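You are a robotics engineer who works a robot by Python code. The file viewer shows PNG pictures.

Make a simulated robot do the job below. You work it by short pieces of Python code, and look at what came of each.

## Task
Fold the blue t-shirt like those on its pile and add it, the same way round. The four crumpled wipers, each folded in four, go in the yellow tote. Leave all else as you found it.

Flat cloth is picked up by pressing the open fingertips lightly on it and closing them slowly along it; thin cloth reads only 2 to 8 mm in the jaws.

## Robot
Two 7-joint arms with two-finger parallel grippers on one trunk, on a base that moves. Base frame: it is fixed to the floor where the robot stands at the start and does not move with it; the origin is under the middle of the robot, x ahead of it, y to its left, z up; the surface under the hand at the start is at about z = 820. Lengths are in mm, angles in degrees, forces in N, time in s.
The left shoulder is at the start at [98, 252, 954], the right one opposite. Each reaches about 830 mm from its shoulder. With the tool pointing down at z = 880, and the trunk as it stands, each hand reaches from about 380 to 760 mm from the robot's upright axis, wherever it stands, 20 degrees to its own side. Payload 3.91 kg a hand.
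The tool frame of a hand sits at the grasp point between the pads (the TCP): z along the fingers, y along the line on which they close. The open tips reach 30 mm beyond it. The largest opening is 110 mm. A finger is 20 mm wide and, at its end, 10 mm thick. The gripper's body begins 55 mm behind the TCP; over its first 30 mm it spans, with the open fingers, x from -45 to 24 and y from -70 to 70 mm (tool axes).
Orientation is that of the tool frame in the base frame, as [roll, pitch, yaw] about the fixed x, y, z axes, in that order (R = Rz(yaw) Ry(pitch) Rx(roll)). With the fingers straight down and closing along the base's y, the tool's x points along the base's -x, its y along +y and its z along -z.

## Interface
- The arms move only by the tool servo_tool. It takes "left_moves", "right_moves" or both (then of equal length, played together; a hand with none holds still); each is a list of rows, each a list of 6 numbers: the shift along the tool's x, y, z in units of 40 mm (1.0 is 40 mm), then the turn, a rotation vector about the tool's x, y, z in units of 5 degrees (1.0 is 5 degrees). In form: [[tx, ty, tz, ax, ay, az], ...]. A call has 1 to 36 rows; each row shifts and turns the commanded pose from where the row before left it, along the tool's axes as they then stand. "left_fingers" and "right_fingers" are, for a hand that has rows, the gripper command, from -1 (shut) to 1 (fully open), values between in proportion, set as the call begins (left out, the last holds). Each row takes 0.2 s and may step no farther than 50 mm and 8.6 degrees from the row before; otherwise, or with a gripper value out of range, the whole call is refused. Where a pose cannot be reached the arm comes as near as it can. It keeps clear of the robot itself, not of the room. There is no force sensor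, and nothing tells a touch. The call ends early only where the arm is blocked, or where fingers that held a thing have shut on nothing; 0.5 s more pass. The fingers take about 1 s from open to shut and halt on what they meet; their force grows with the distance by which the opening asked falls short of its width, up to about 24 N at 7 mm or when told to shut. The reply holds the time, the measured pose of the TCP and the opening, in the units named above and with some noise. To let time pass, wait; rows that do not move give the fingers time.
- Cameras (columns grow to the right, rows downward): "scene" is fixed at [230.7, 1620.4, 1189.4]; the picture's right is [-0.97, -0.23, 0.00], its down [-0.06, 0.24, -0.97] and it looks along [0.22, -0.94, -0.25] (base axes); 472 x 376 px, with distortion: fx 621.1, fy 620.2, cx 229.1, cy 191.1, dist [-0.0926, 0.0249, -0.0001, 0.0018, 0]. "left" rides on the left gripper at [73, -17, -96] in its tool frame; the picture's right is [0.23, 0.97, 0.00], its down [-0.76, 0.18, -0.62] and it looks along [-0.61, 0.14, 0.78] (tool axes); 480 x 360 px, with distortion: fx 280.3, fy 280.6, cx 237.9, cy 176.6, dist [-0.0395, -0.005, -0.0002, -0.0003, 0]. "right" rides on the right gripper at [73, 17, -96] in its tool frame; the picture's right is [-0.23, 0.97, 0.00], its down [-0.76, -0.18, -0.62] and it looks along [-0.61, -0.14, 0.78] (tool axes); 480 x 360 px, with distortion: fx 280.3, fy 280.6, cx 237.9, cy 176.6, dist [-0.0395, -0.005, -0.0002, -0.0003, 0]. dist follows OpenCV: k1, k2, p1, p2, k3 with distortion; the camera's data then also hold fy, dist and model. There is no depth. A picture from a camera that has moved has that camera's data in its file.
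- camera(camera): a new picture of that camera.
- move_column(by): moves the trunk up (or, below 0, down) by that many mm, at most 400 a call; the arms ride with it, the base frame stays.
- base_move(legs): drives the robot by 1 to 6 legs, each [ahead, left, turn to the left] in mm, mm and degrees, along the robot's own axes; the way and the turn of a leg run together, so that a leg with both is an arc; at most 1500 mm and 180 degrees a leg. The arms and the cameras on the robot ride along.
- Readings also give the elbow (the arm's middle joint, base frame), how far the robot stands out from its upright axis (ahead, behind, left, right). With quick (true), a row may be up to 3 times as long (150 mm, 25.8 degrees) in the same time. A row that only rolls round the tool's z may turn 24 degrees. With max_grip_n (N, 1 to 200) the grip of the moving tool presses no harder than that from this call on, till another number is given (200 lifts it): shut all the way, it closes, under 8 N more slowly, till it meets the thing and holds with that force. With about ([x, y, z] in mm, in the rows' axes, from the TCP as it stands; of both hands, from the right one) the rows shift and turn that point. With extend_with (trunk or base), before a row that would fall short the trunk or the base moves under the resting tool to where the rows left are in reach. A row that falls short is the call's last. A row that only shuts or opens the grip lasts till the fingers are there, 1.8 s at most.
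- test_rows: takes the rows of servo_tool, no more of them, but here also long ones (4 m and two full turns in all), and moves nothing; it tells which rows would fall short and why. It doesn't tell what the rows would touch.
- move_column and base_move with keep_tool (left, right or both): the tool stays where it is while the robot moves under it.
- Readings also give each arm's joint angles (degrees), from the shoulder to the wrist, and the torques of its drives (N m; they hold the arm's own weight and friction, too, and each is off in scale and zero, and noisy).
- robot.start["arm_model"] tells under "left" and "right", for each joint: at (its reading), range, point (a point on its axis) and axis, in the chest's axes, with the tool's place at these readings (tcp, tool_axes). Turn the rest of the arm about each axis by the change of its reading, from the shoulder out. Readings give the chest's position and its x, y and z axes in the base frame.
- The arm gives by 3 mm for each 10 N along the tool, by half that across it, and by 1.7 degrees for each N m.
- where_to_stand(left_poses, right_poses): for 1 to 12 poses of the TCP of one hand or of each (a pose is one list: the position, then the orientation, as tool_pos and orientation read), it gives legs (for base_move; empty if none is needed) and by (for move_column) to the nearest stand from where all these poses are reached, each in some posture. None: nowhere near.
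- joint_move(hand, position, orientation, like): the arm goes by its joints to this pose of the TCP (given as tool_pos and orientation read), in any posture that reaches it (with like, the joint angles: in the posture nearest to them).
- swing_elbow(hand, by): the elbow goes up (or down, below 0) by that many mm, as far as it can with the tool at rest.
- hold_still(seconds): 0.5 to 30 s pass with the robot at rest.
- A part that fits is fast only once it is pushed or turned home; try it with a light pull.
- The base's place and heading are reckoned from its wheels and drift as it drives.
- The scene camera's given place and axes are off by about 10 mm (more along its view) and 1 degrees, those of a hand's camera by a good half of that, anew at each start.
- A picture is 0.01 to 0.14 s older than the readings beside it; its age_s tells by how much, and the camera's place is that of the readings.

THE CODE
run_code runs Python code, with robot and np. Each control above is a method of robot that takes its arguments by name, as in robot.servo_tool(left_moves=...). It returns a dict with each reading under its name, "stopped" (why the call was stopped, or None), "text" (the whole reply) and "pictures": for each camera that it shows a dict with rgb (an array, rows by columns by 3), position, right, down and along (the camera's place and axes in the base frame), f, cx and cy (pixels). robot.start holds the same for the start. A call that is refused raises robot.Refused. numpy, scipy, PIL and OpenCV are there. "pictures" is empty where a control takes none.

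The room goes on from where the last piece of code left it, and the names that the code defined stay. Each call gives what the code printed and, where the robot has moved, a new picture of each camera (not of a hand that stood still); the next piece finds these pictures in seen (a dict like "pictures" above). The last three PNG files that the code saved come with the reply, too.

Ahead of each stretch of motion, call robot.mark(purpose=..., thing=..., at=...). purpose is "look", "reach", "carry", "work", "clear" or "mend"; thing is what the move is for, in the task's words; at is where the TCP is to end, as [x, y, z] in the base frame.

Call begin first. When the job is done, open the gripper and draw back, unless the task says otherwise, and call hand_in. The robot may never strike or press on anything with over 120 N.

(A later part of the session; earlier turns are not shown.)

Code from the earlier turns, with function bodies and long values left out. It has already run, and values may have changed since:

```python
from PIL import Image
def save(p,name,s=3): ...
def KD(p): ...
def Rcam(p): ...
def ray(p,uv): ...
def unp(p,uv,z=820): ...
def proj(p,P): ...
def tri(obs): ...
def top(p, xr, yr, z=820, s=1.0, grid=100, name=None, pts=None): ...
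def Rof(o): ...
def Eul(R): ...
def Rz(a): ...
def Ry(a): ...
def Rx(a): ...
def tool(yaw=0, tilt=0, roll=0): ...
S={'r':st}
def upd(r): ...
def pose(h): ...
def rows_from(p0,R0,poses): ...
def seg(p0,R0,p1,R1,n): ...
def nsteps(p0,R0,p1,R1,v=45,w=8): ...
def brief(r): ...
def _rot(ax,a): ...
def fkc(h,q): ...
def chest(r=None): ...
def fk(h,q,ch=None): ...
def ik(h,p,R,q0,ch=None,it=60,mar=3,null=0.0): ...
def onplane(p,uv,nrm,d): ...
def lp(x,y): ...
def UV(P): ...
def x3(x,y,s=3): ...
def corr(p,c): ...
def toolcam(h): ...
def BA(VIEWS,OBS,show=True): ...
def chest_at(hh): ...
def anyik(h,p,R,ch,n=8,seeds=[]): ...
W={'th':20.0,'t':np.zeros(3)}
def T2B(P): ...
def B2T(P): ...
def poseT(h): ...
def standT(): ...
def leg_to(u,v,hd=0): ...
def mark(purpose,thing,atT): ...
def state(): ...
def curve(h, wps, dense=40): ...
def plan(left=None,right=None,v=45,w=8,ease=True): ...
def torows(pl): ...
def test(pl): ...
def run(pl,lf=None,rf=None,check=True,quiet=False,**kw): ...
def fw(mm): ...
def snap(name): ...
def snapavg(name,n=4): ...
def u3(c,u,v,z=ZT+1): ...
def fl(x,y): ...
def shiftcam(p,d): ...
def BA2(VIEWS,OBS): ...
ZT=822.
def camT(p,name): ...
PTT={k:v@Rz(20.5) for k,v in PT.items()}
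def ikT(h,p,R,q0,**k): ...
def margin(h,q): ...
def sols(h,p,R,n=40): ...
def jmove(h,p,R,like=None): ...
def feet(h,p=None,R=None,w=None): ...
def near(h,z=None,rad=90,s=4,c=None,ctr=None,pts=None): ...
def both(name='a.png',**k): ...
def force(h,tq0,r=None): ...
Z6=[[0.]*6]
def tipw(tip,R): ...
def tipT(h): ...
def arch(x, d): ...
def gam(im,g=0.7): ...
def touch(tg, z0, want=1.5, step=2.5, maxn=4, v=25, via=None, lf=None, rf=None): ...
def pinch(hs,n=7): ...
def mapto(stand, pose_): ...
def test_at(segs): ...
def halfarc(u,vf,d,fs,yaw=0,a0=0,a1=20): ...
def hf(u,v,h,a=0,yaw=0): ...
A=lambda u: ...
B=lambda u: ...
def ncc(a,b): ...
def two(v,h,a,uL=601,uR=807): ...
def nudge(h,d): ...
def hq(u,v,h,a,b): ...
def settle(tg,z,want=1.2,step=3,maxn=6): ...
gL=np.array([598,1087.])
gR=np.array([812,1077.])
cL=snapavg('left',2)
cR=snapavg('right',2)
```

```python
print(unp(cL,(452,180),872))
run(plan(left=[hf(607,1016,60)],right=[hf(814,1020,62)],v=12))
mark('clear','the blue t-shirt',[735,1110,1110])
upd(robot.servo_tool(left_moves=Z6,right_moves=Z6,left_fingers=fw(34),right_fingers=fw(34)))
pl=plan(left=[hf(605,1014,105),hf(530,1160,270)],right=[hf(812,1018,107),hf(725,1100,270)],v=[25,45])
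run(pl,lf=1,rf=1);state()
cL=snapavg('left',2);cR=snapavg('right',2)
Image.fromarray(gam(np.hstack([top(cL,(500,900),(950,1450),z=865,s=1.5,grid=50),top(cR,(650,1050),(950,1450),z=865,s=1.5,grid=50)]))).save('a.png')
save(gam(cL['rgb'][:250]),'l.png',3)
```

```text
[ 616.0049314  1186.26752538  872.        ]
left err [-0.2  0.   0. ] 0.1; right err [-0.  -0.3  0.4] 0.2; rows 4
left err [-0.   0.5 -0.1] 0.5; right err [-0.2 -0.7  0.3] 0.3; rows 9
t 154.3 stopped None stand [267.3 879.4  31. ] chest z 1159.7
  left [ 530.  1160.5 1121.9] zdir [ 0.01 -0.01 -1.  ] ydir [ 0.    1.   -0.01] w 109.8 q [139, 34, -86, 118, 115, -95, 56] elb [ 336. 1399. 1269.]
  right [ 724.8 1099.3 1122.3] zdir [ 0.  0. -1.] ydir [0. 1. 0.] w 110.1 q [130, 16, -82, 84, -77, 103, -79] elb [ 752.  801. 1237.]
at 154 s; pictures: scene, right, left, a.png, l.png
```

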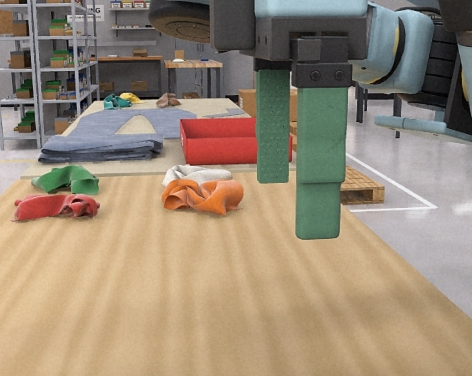

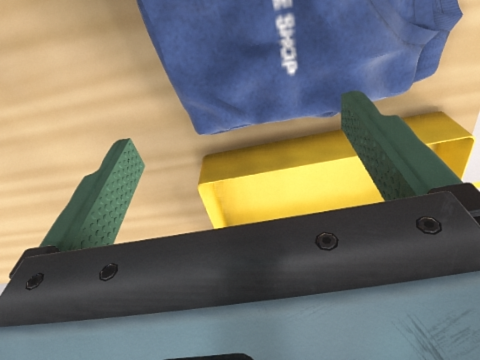

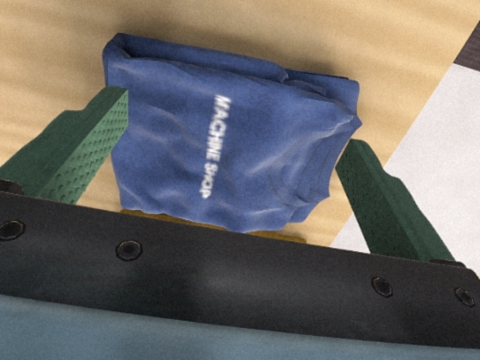

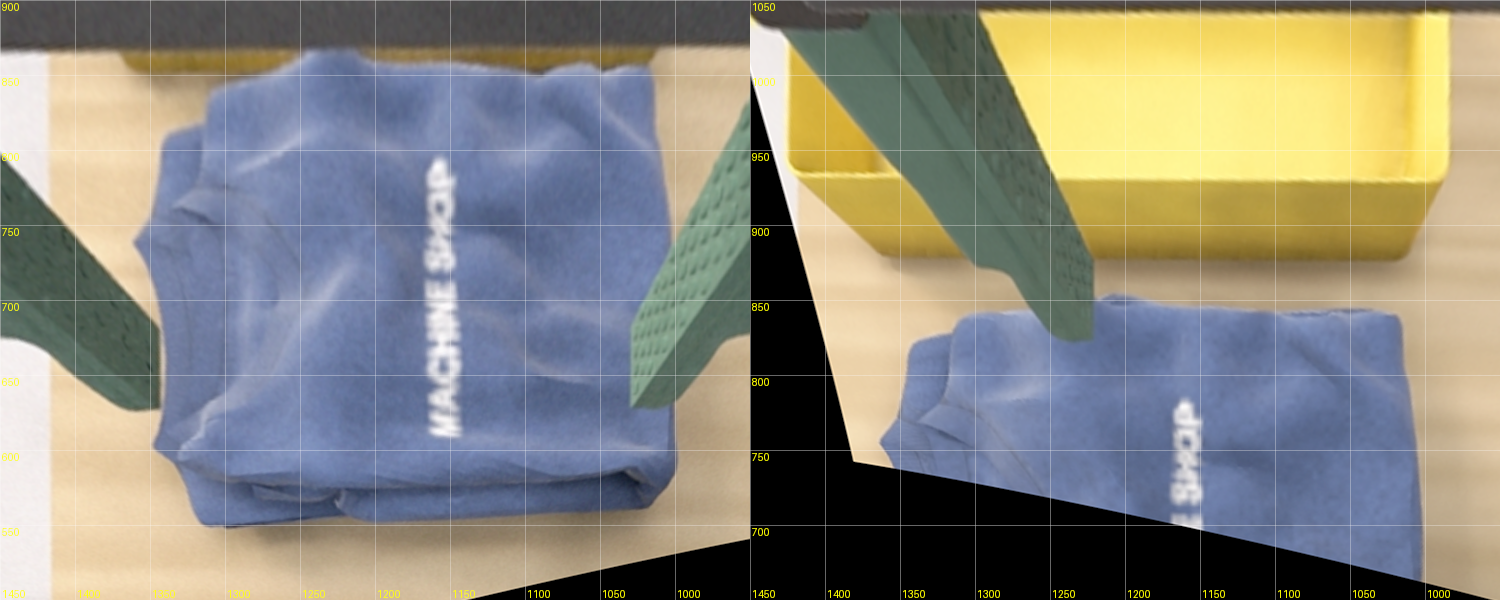

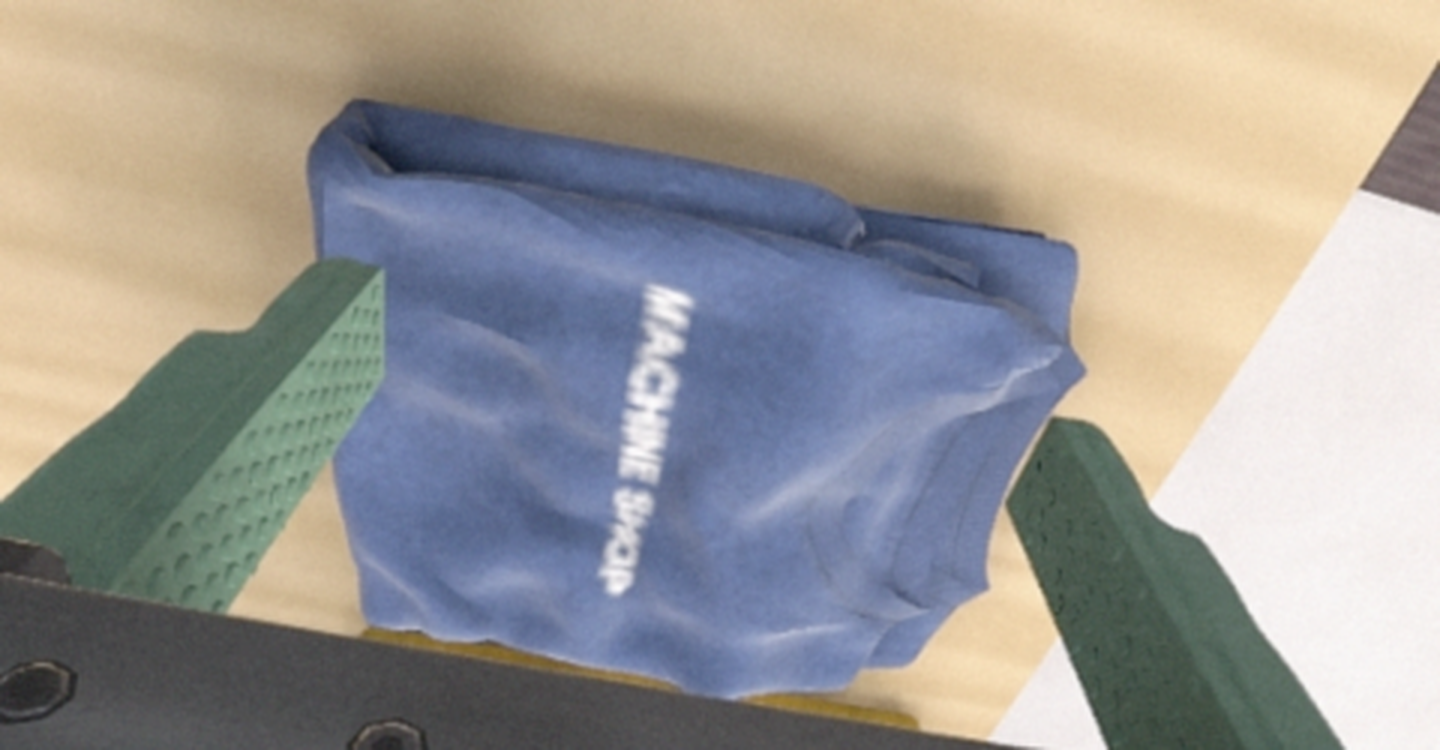

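```python
cL=snapavg('left',8);cR=snapavg('right',8)
from scipy import ndimage as ndi
def sweep(cams,xr,yr,zs,s=0.7,win=9):
    sc=[]
    for z in zs:
        ims=[]
        for c in cams:
            a=top(c,xr,yr,z=z,s=s,grid=0).astype(float).mean(2);a=np.log(a+5);a=ndi.gaussian_filter(a,0.7)-ndi.gaussian_filter(a,4);ims.append(a)
        a,b=ims[:2];g=lambda x:ndi.gaussian_filter(x,win)
        sc.append(g(a*b)/np.sqrt(g(a*a)*g(b*b)+1e-9))
    sc=np.array(sc);return np.array(zs)[sc.argmax(0)],sc.max(0)
H,Q=sweep([cL,cR],(700,860),(990,1370),list(range(845,905,2)))
for i in range(4,H.shape[0],14): print(int(860-i/0.7),' '.join(('%3d'%(H[i,j]-ZT) if Q[i,j]>0.35 else '  .') for j in range(4,H.shape[1],14)))
print('   ',' '.join('%3d'%((1370-j/0.7)%1000) for j in range(4,H.shape[1],14)))
```

```text
854  23  23  23  53   .   .   .   .   .  53  53  55  57  55  55  45  43  55  55
834  23  23  23   .   .   .   .   .   .  53  55  59  57   .   .   .   .  47  49
814   .   .   .   .  47   .   .   .   .  55  57  59  57  55   .   .  65  59  55
794   .   .   .  45  51  59  63   .  67  61  61  61  61  59  63  67  67  63  59
774   .   .  35  37  51  59  65  71  69  59  59  61  63  63  63  65  67  61  57
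754   .   .   .   .   .   .   .   .  69  57  57  57  57  61  55  51  59  59  59
734   .   .   .   .   .   .   .   .   .  55  53  53  53  51  49  47  49  59  59
714   .   .   .   .   .   .   .   .   .   .  53  53  53  51  45  45  47   .   .
    364 344 324 304 284 264 244 224 204 184 164 144 124 104  84  64  44  24   4
at 154 s; pictures: none, as the robot has not moved
```

```python
mark('reach','the orange wiper',[600,100,1150])
upd(robot.move_column(by=85));state();print(S['r']['chest position'],S['r']['chest axes'])
upd(robot.base_move(legs=[leg_to(190,260,0)]));state()
pl=plan(left=[hf(600,260,300,0,-25)],right=[hf(600,20,300,0,0)])
run(pl);state()
cL=snapavg('left',3);cR=snapavg('right',3);cS=snapavg('scene',3)
save(cL['rgb'][:250],'l.png',3);save(cR['rgb'][:250],'r.png',3)
```

```text
t 155.8 stopped None stand [267.3 879.4  31. ] chest z 1249.5
  left [ 530.6 1161.2 1204.1] zdir [-0.   -0.01 -1.  ] ydir [ 0.    1.   -0.01] w 109.8 q [107, 30, -70, 111, 104, -109, 54] elb [ 335. 1376. 1288.]
  right [ 725.7 1100.1 1204.3] zdir [-0.01 -0.   -1.  ] ydir [ 0.  1. -0.] w 110.1 q [111, 12, -79, 72, -84, 106, -87] elb [ 710.  803. 1310.]
[-56.4, 911.3, 1249.5] [[0.6129, 0.7662, -0.1933], [-0.7809, 0.6246, 0.0], [0.1207, 0.151, 0.9811]]
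t 161.5 stopped None stand [173.8 267.5  -2.1] chest z 1249.7
  left [ 551.2  365.7 1206.3] zdir [ 0. -0. -1.] ydir [ 0.54  0.84 -0.  ] w 109.8 q [107, 30, -70, 111, 104, -109, 54] elb [ 505.  652. 1290.]
  right [ 681.8  209.  1206.9] zdir [-0.  0. -1.] ydir [ 0.54  0.84 -0.  ] w 110.1 q [111, 12, -79, 72, -84, 106, -87] elb [ 508.  -32. 1311.]
left err [-0.2 -0.4  0.4] 0.4; right err [-0.2 -0.2 -0.3] 0.4; rows 6
t 163.2 stopped None stand [173.6 267.3  -2.1] chest z 1250.1
  left [ 599.8  259.6 1152.4] zdir [-0.  0. -1.] ydir [0.43 0.9  0.  ] w 109.8 q [109, 13, -84, 92, 98, -98, 57] elb [ 527.  555. 1297.]
  right [ 599.8   19.8 1151.7] zdir [ 0.01  0.   -1.  ] ydir [-0.  1.  0.] w 110.1 q [109, 49, -84, 108, -81, 100, -122] elb [ 415. -222. 1283.]
at 163 s; pictures: scene, right, left, l.png, r.png
```

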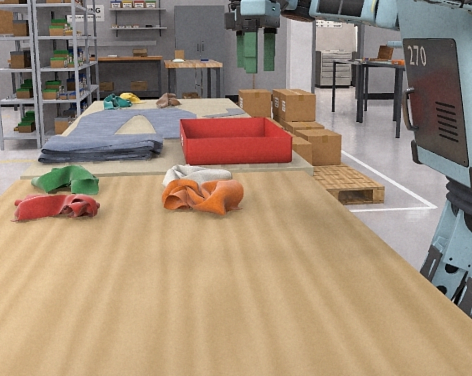

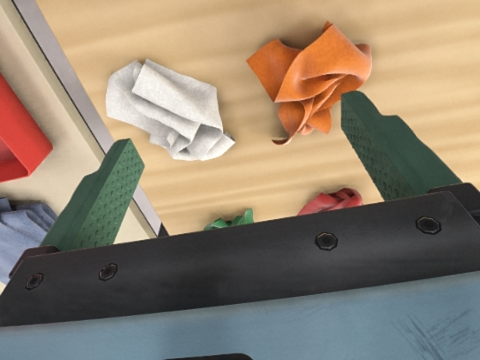

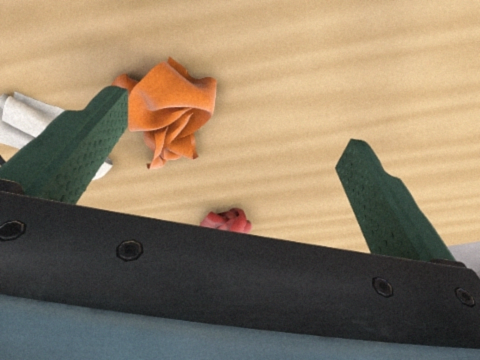

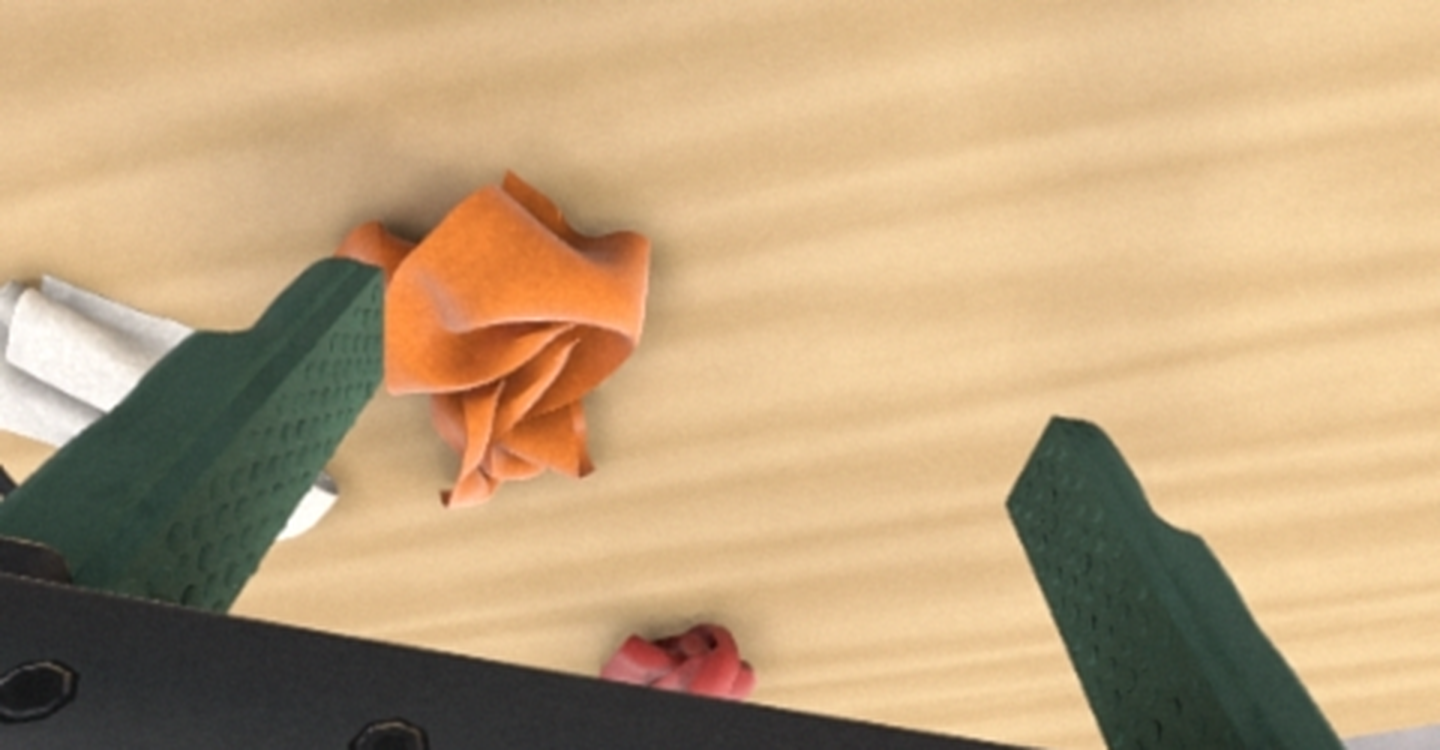

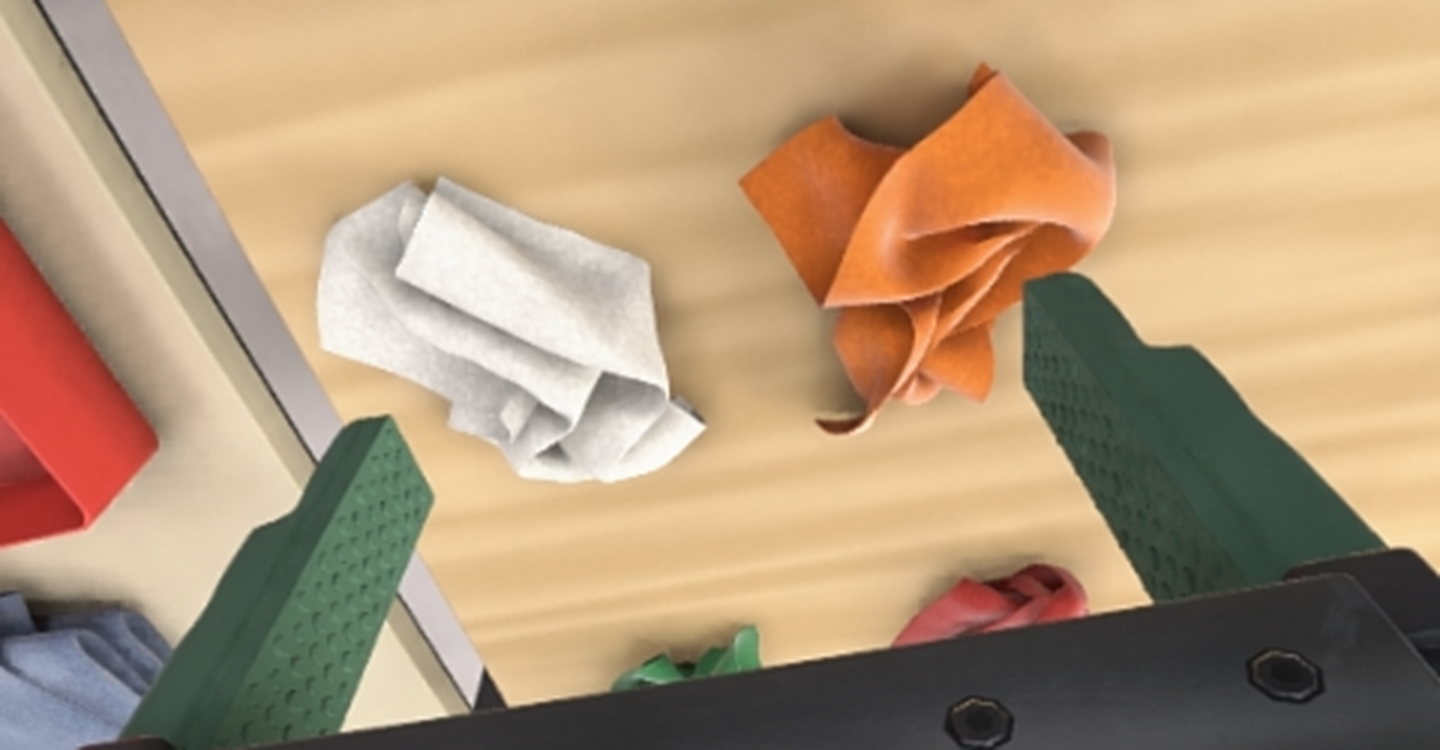

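```python
q=unp(cR,[x3(984,61),x3(739,182)],822);print(q,PTT['*or1'],PTT['*or2'])
e=unp(cR,[x3(107,0),x3(340,420),x3(505,703)],ZT+1);print(e)
print('chest housing',onplane(cS,[(413,157),(402,40),(472,196),(420,270),(450,200)],np.array([0,1.,0]),200).round(0))
print(S['r']['stands out'], chest()[0], B2T(chest()[0]))
Image.fromarray(np.hstack([top(cR,(560,860),(-40,240),z=ZT+2,s=2.6,grid=20),top(cL,(560,860),(-40,240),z=ZT+2,s=2.6,grid=20)])).save('a.png')
save(cS['rgb'][150:230,140:260],'s.png',8)
```

```text
[[622.47987421 146.51098669 822.        ]
 [651.2300857   25.45323544 822.        ]] [619.63565449 138.75839429 822.04800502] [647.99084058  17.90652304 821.30279384]
[[ 506.94120009 -231.7624987   823.        ]
 [ 730.43714505 -232.43220361  823.        ]
 [ 992.59887581 -231.71719735  823.        ]]
chest housing [[ 261.  200.  940.]
 [ 299.  200. 1184.]
 [ 118.  200.  849.]
 [ 227.  200.  682.]
 [ 169.  200.  842.]]
[480.0, 280.0, 350.0, 550.0] [  66.2  310.8 1250.1] [ 172.10239502  270.43578437 1250.1       ]
at 163 s; pictures: a.png, s.png
```

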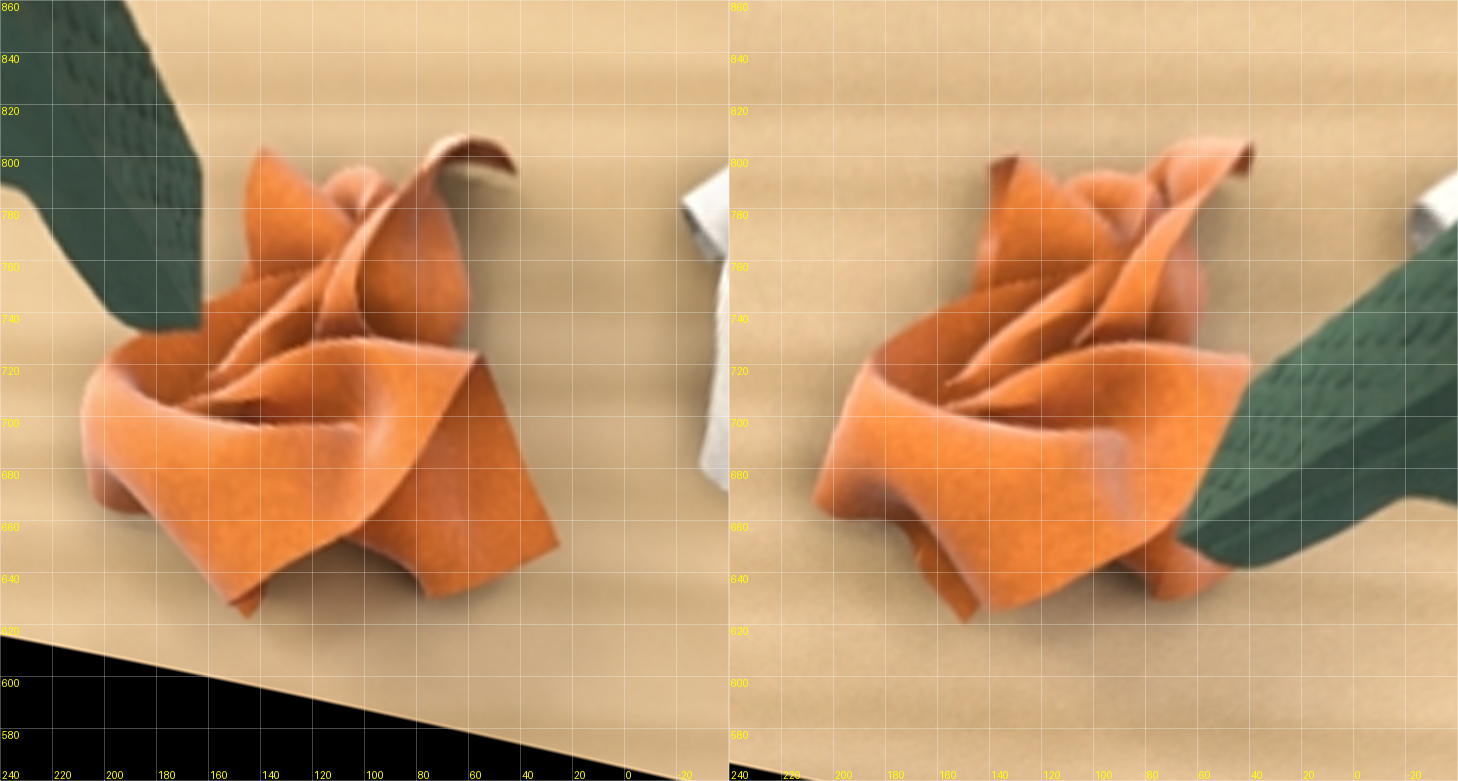

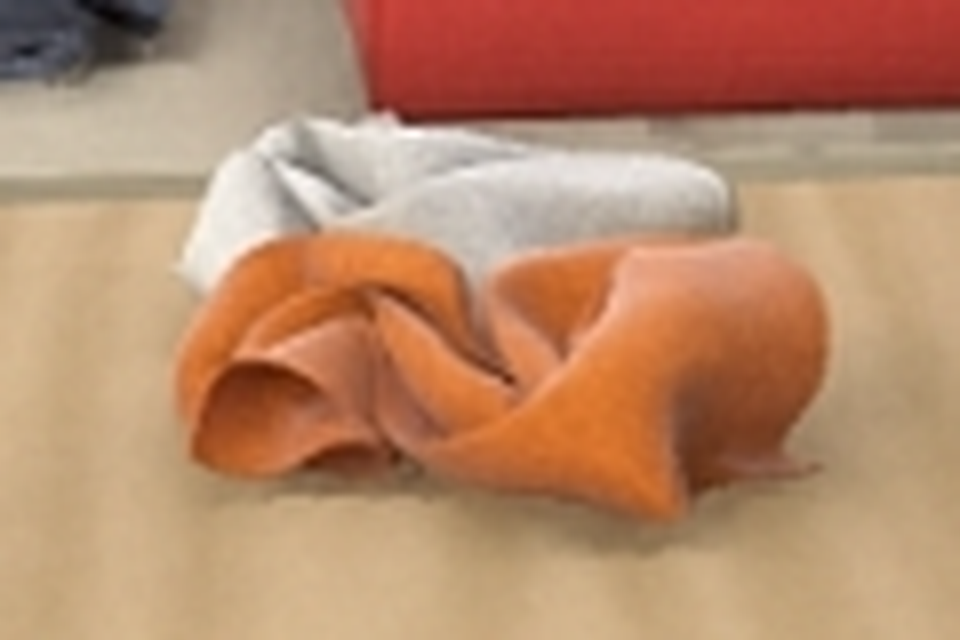

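```python
def shiftW(du,dv):
    # things appear at +du,+dv from where they truly are
    W['t']=W['t']+Rz(W['th'])@np.array([du,dv,0.])
shiftW(3,7)
A=np.array([648.2,18.4]);bis=np.array([0.378,0.926]);g=A+24*bis
mark('reach','the orange wiper',[*g,855])
run(plan(right=[tipw([*g,ZT+120],tool(-22)),tipw([*g,ZT+45],tool(-22))],v=[45,30]),rf=fw(34))
Image.fromarray(near('right',rad=70,s=5)).save('a.png')
```

```text
right err [-1.1 -0.6 -0.6] 0.7; rows 8
at 165 s; pictures: scene, right, a.png
```

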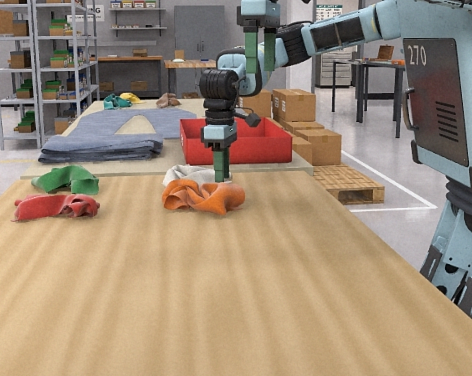

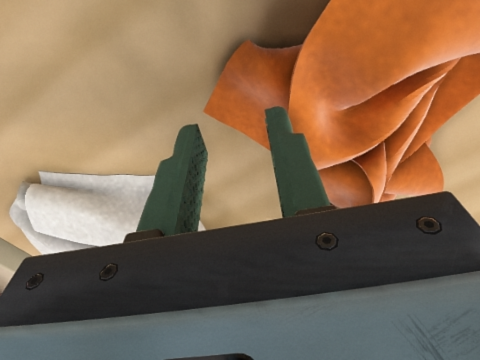

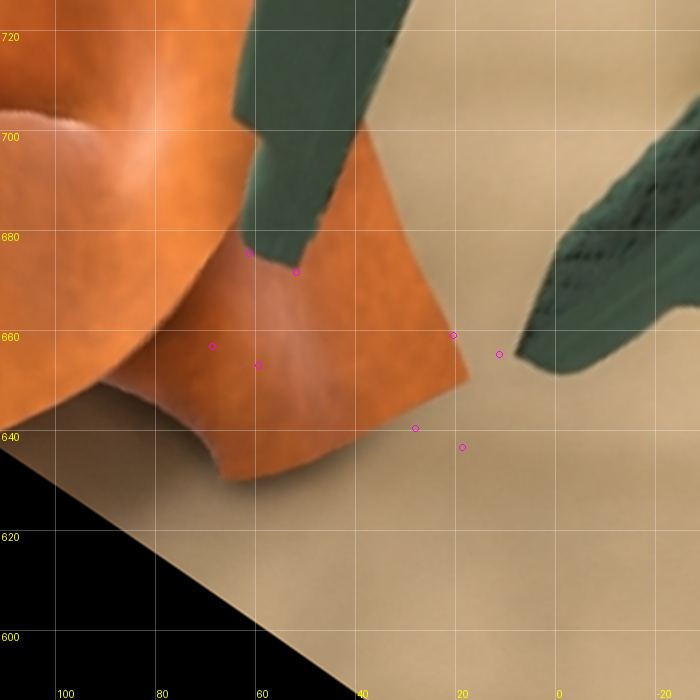

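```python
g=np.array([660,42.])
z=touch({'right':(g,tool(-22))},{'right':822.5},want=1.8)
mark('work','the orange wiper',[*g,855]);pinch(['right']);pinch(['right'],200);state()
```

```text
give {'right': np.float64(2.4)} tip z {'right': np.float64(824.9)}
pinch {'right': 2.7} None 168.9
pinch {'right': 2.7} None 169.2
t 169.2 stopped None stand [170.7 260.3  -2.1] chest z 1250.0
  left [ 596.2  252.5 1152.3] zdir [-0.  0. -1.] ydir [0.43 0.9  0.  ] w 109.8 q [109, 13, -84, 92, 98, -98, 57] elb [ 524.  548. 1297.]
  right [660.9  42.9 854.7] zdir [ 0.01  0.01 -1.  ] ydir [0.38 0.93 0.01] w 2.7 q [83, 34, -97, 83, -104, 70, -108] elb [ 452. -160. 1151.]
at 169 s; pictures: scene, right
```

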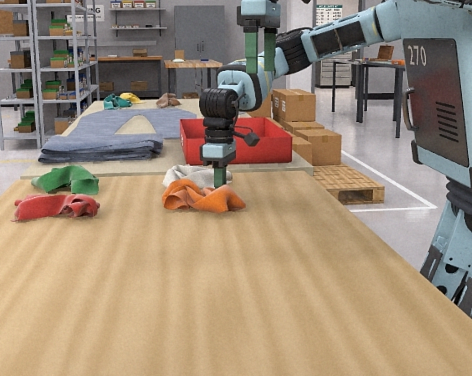

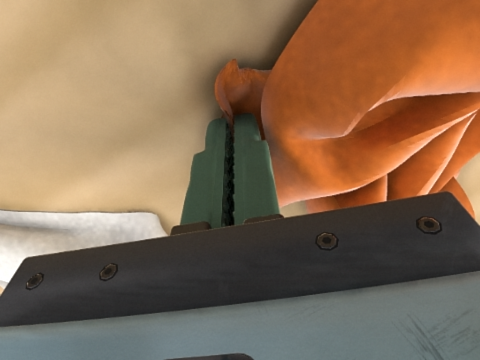

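```python
RH=Rx(30)@tool(-90)   # jaws close along u, fingers lean toward +v
pl=plan(right=[tipw([660,45,ZT+120],tool(-30)),tipw([650,110,ZT+330],Rx(12)@tool(-60)),tipw([640,170,ZT+470],RH)],
        left=[tipw([560,380,ZT+310],tool(-35,15)),tipw([510,440,ZT+310],tool(-45,30)),tipw([480,450,ZT+310],tool(-55,45))],v=[25,35,35])
mark('work','the orange wiper',pl['right'][-1][0])
run(pl);upd(robot.hold_still(seconds=1.5));state()
cS=snap('scene');cL=snap('left');cR=snap('right')
save(cS['rgb'][:260,100:330],'s.png',4);save(np.ascontiguousarray(cL['rgb'][:250][::-1,::-1]),'l.png',3)
```

```text
NOT RUN: left hand would fall short: row 13, 14, 15, 16, 17 (row 13: joint 4 at its end (1 is at the shoulder); short by 8.0 mm and 2.0 degrees; the last pose is in reach with the trunk moved by -200.0 mm; with extend_with the robot looks for a place from which the rows are in reach)
t 170.7 stopped None stand [170.7 260.3  -2.1] chest z 1250.0
  left [ 596.2  252.5 1152.4] zdir [-0.  0. -1.] ydir [0.43 0.9  0.  ] w 109.8 q [109, 13, -84, 92, 98, -98, 57] elb [ 524.  548. 1297.]
  right [660.9  42.9 854.7] zdir [ 0.01  0.01 -1.  ] ydir [0.38 0.93 0.01] w 2.7 q [83, 34, -97, 83, -104, 70, -108] elb [ 452. -160. 1151.]
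at 171 s; pictures: scene, s.png, l.png
```

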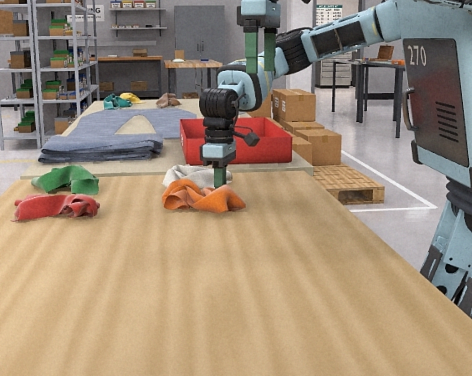

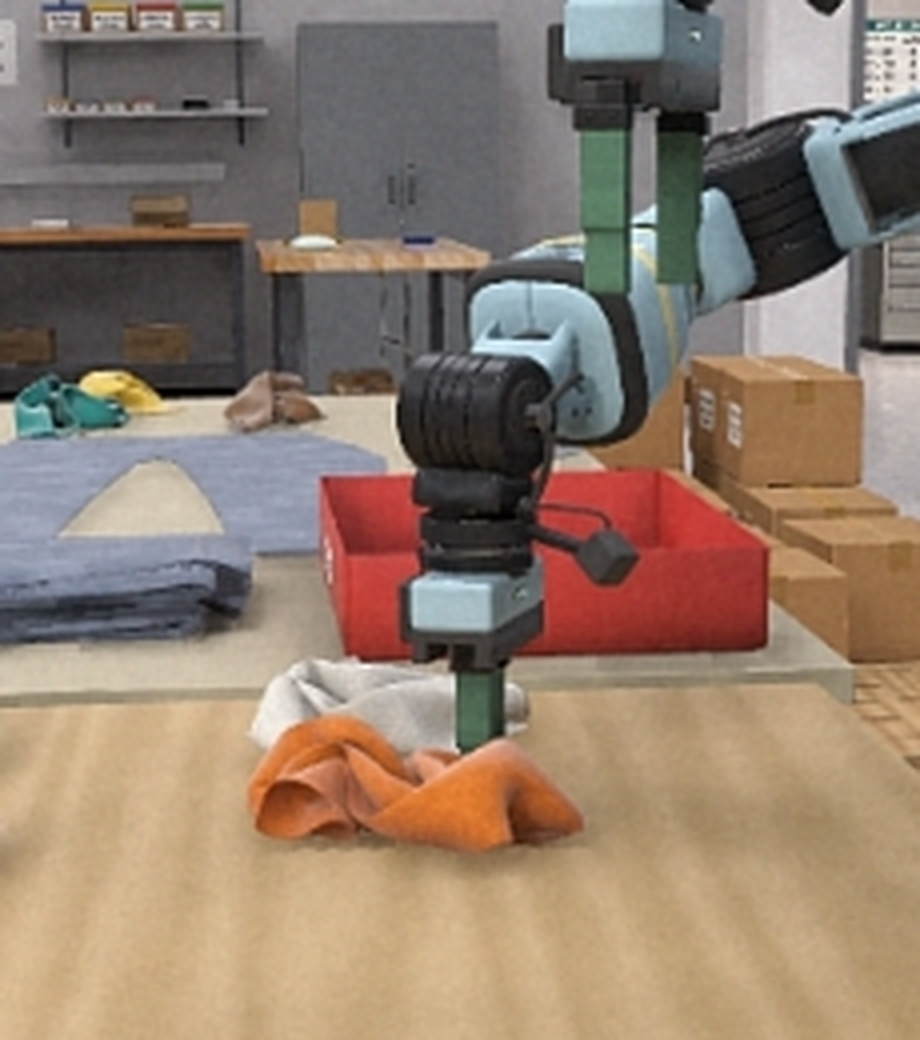

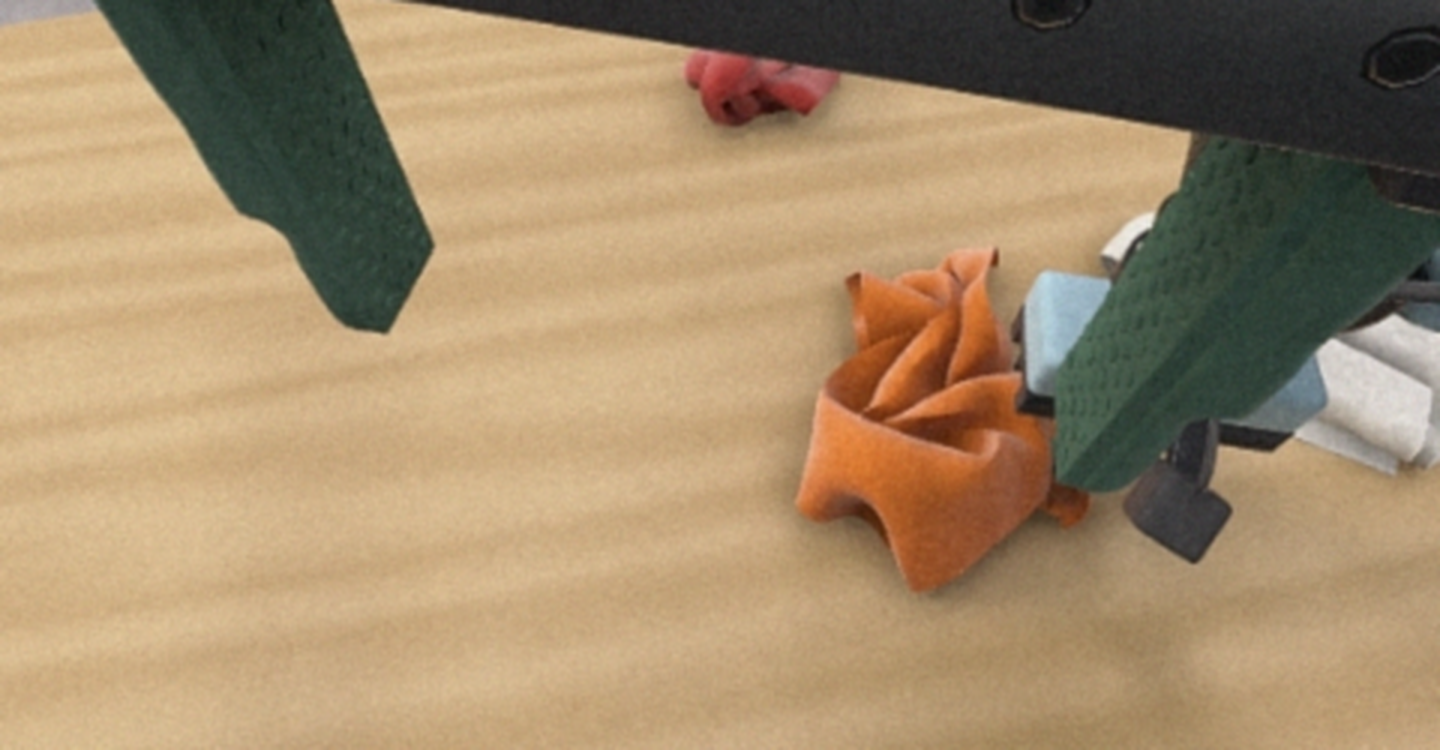

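```python
pl=plan(right=[tipw([660,45,ZT+120],tool(-30)),tipw([675,110,ZT+330],Rx(12)@tool(-60)),tipw([690,170,ZT+470],RH)],
        left=[tipw([590,370,ZT+305],tool(-40,15)),tipw([580,450,ZT+300],tool(-55,30)),tipw([570,480,ZT+290],tool(-68,48))],v=[25,35,35])
mark('work','the orange wiper',pl['right'][-1][0])
if run(pl): upd(robot.hold_still(seconds=1.5))
state()
cS=snap('scene');cL=snap('left');cR=snap('right')
def flipv(c,rows=250): return np.ascontiguousarray(c['rgb'][:rows][::-1,::-1])
save(cS['rgb'][:260,100:330],'s.png',4);save(flipv(cL),'l.png',3)
```

```text
left err [-0.1  0.3 -0.6] 0.5; right err [ 1.1 -0.1 -1.9] 0.4; rows 18
t 176.5 stopped None stand [170.7 260.3  -2.1] chest z 1249.4
  left [ 561.4  500.7 1130.7] zdir [ 0.28 -0.69 -0.67] ydir [0.93 0.38 0.  ] w 109.8 q [85, 82, -70, 129, 110, -49, -26] elb [ 279.  838. 1235.]
  right [ 691.   154.8 1315.8] zdir [-0.01  0.5  -0.87] ydir [ 1.  0. -0.] w 2.7 q [117, 25, -73, 68, -64, 95, -39] elb [ 478. -112. 1340.]
at 178 s; pictures: scene, right, left, s.png, l.png
```

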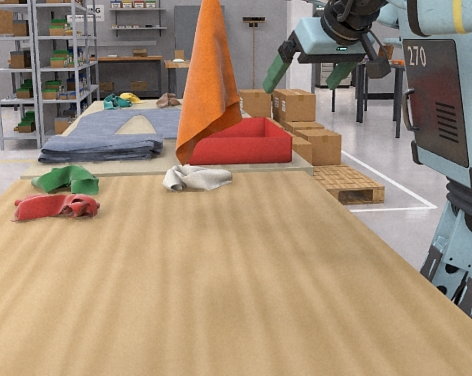

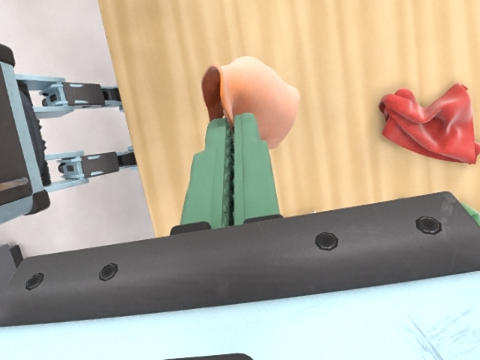

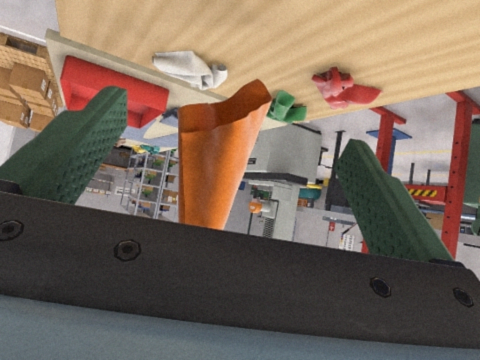

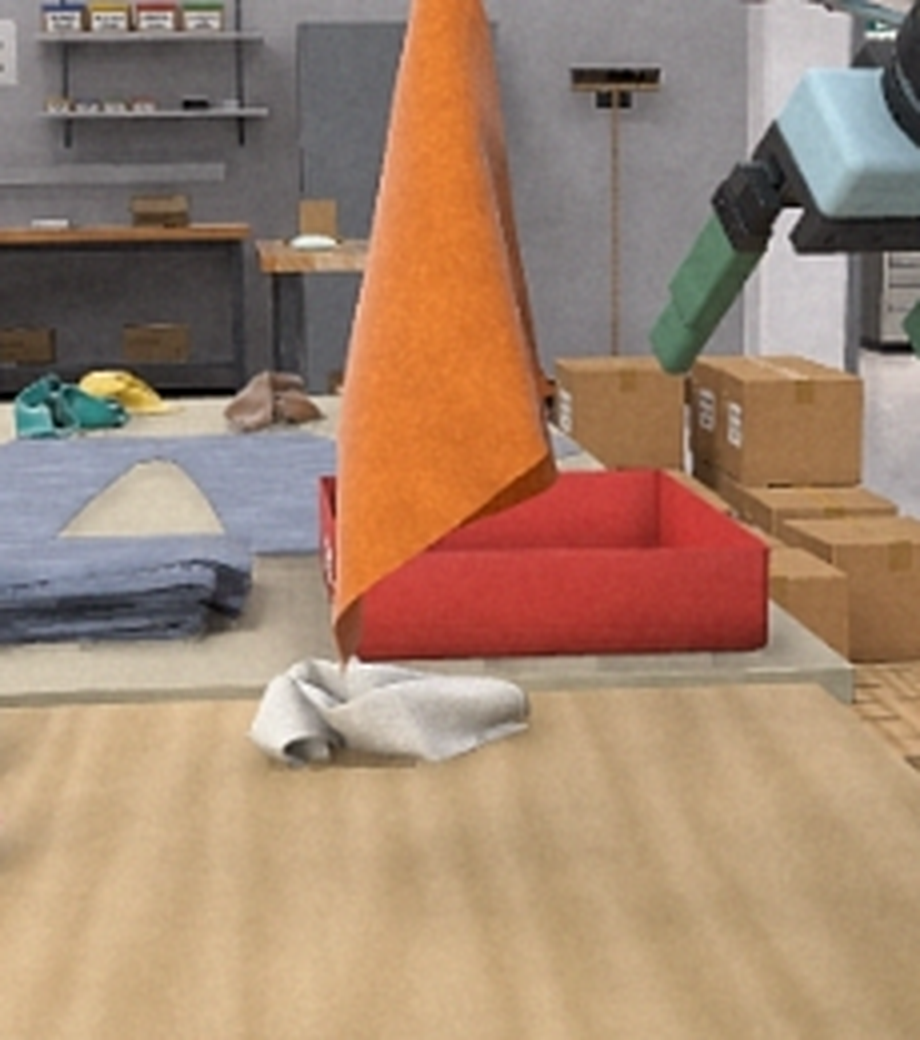

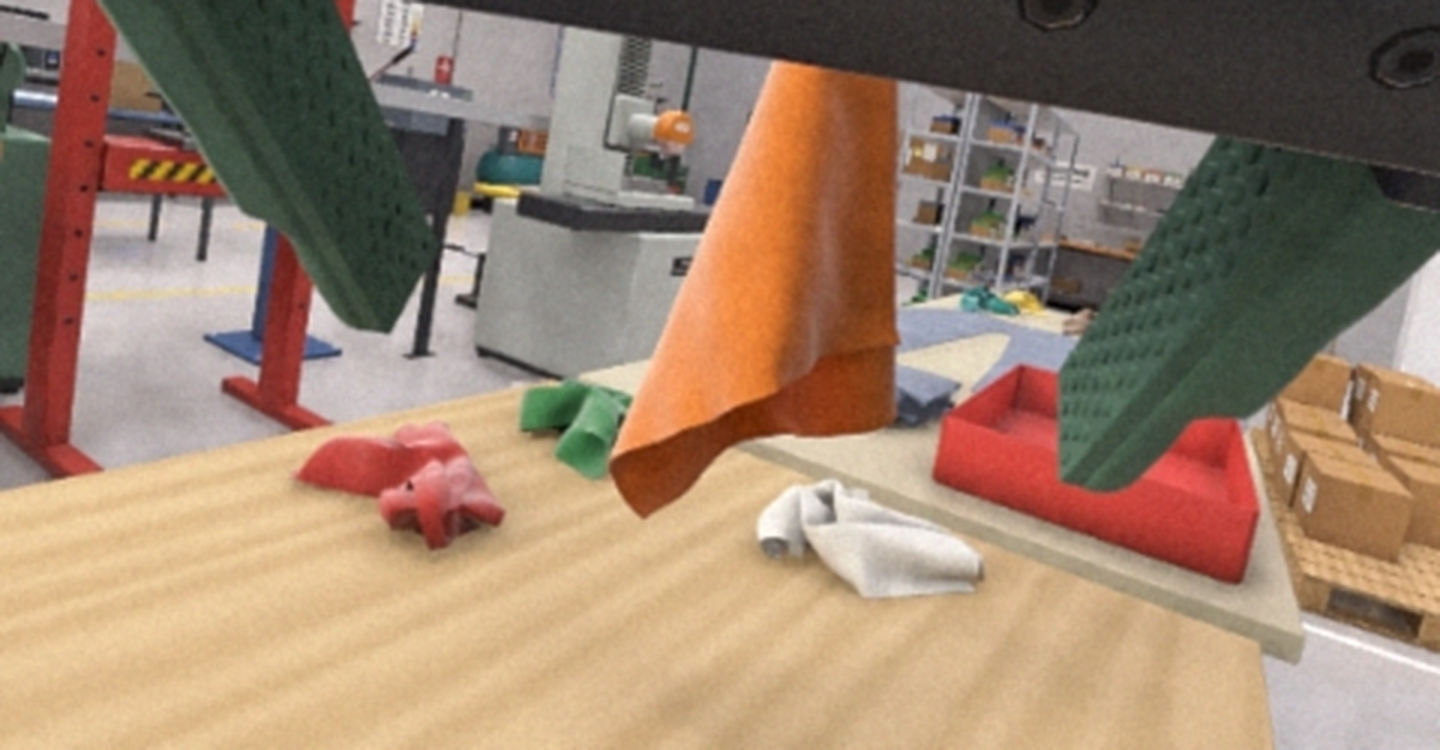

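```python
cS=snapavg('scene',4);cL=snapavg('left',4)
def fv(x,y,rows=250,s=3): return (479-((x+0.5)/s-0.5),rows-1-((y+0.5)/s-0.5))
def sc(x,y,x0=100,y0=0,s=4): return (x0+(x+0.5)/s-0.5,y0+(y+0.5)/s-0.5)
print(tipT('right'))
for a,b in (((345,668),(643,517)),((556,385),(898,343)),((556,475),(895,422)),((547,452),(898,343)),((547,452),(820,355)),((333,625),(610,460))):
    P,e=tri([(cS,sc(*a)),(cL,fv(*b))]);print(a,b,P.round(0),e,np.linalg.norm(P-tipT('right')).round(0))
save(cS['rgb'][60:180,170:260],'s.png',8);save(flipv(cL)[60:190,190:320],'l.png',8)
```

```text
[ 690.84264314  169.70794598 1289.79345403]
(345, 668) (643, 517) [746. 210. 935.] [array([-0.3, -0.5]), array([-0.1, -0.7])] 361.0
(556, 385) (898, 343) [ 633.  178. 1069.] [array([0.4, 1.6]), array([-0. ,  2.1])] 228.0
(556, 475) (895, 422) [ 631.  161. 1022.] [array([0.3, 0.8]), array([0.1, 1.1])] 274.0
(547, 452) (898, 343) [ 637.  155. 1048.] [array([-1.1, -6.2]), array([ 0.6, -8. ])] 248.0
(547, 452) (820, 355) [ 647.  239. 1053.] [array([-1. , -4.2]), array([ 0.3, -6.1])] 250.0
(333, 625) (610, 460) [754. 239. 967.] [array([-1.2, -2.8]), array([-0.1, -3.8])] 336.0
at 180 s; pictures: s.png, l.png
```

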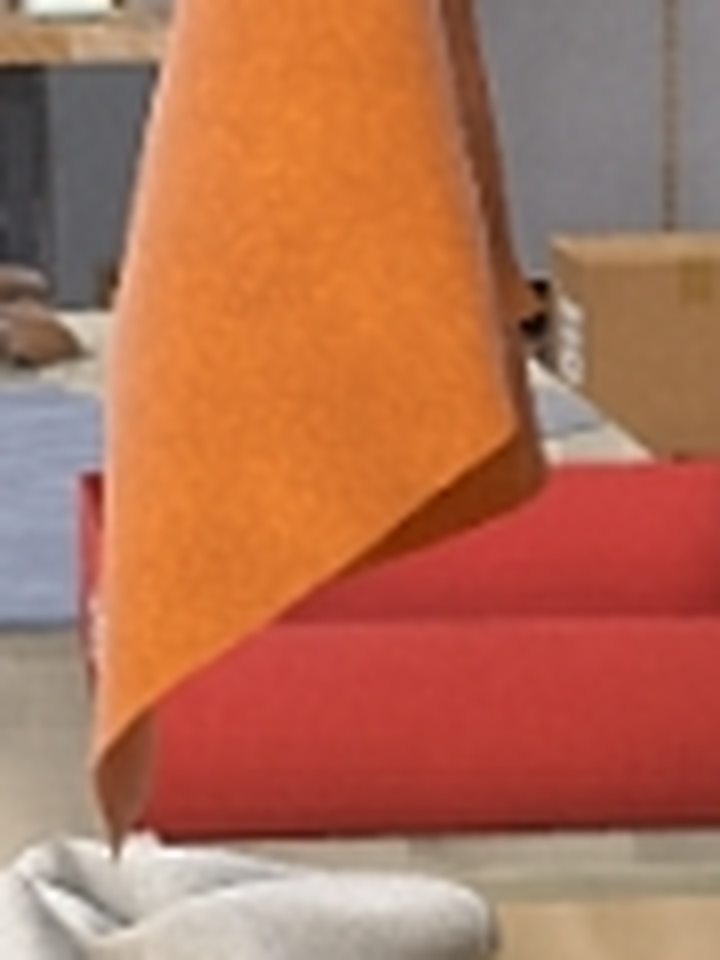

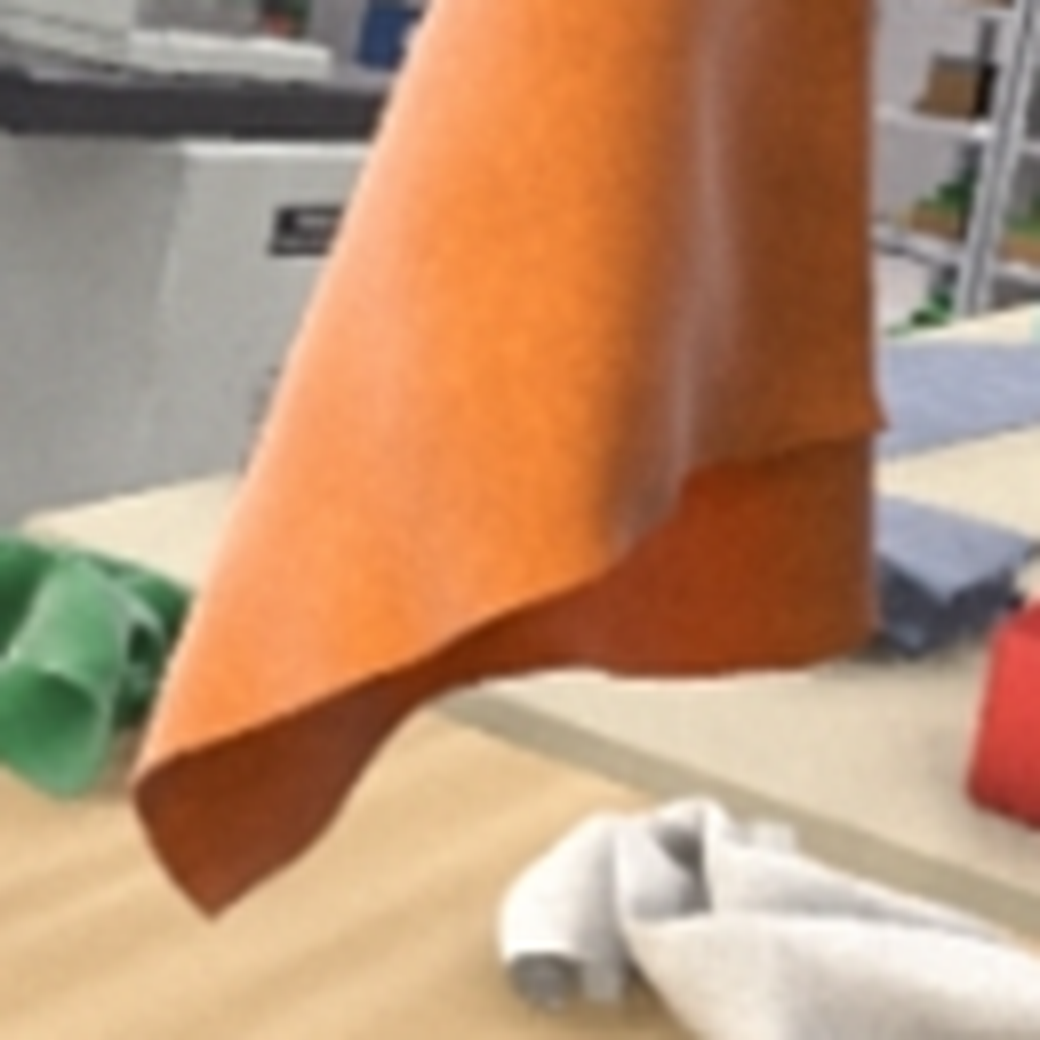

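```python
pl=plan(right=[tipw([690,170,ZT+440],Rx(12)@tool(-135)),tipw([690,170,ZT+410],tool(-180)),tipw([690,170,ZT+405],tool(-215))],v=30,w=8)
if run(pl): upd(robot.hold_still(seconds=1.5))
state()
def look2(h='left',x0=130,x1=290,y1=200,n=3):
    global cS,cH
    cS=snapavg('scene',n);cH=snapavg(h,n)
    a=Image.fromarray(cS['rgb'][:y1,x0:x1]).resize(((x1-x0)*4,y1*4),Image.LANCZOS);b=Image.fromarray(flipv(cH)).resize((1440,750),Image.LANCZOS)
    a.save('s.png');b.save('l.png')
look2()
```

```text
right err [ 0.1  0.5 -0.5] 0.2; rows 18
t 185.3 stopped None stand [170.7 260.3  -2.1] chest z 1249.9
  left [ 561.3  500.6 1131.1] zdir [ 0.28 -0.69 -0.67] ydir [0.93 0.38 0.  ] w 109.8 q [85, 82, -70, 129, 110, -49, -26] elb [ 279.  838. 1235.]
  right [ 690.1  170.5 1256.6] zdir [ 0.  0. -1.] ydir [-0.57 -0.82 -0.  ] w 2.7 q [127, 14, -99, 66, -66, 98, 86] elb [ 478.  -47. 1389.]
at 187 s; pictures: scene, right, s.png, l.png
```

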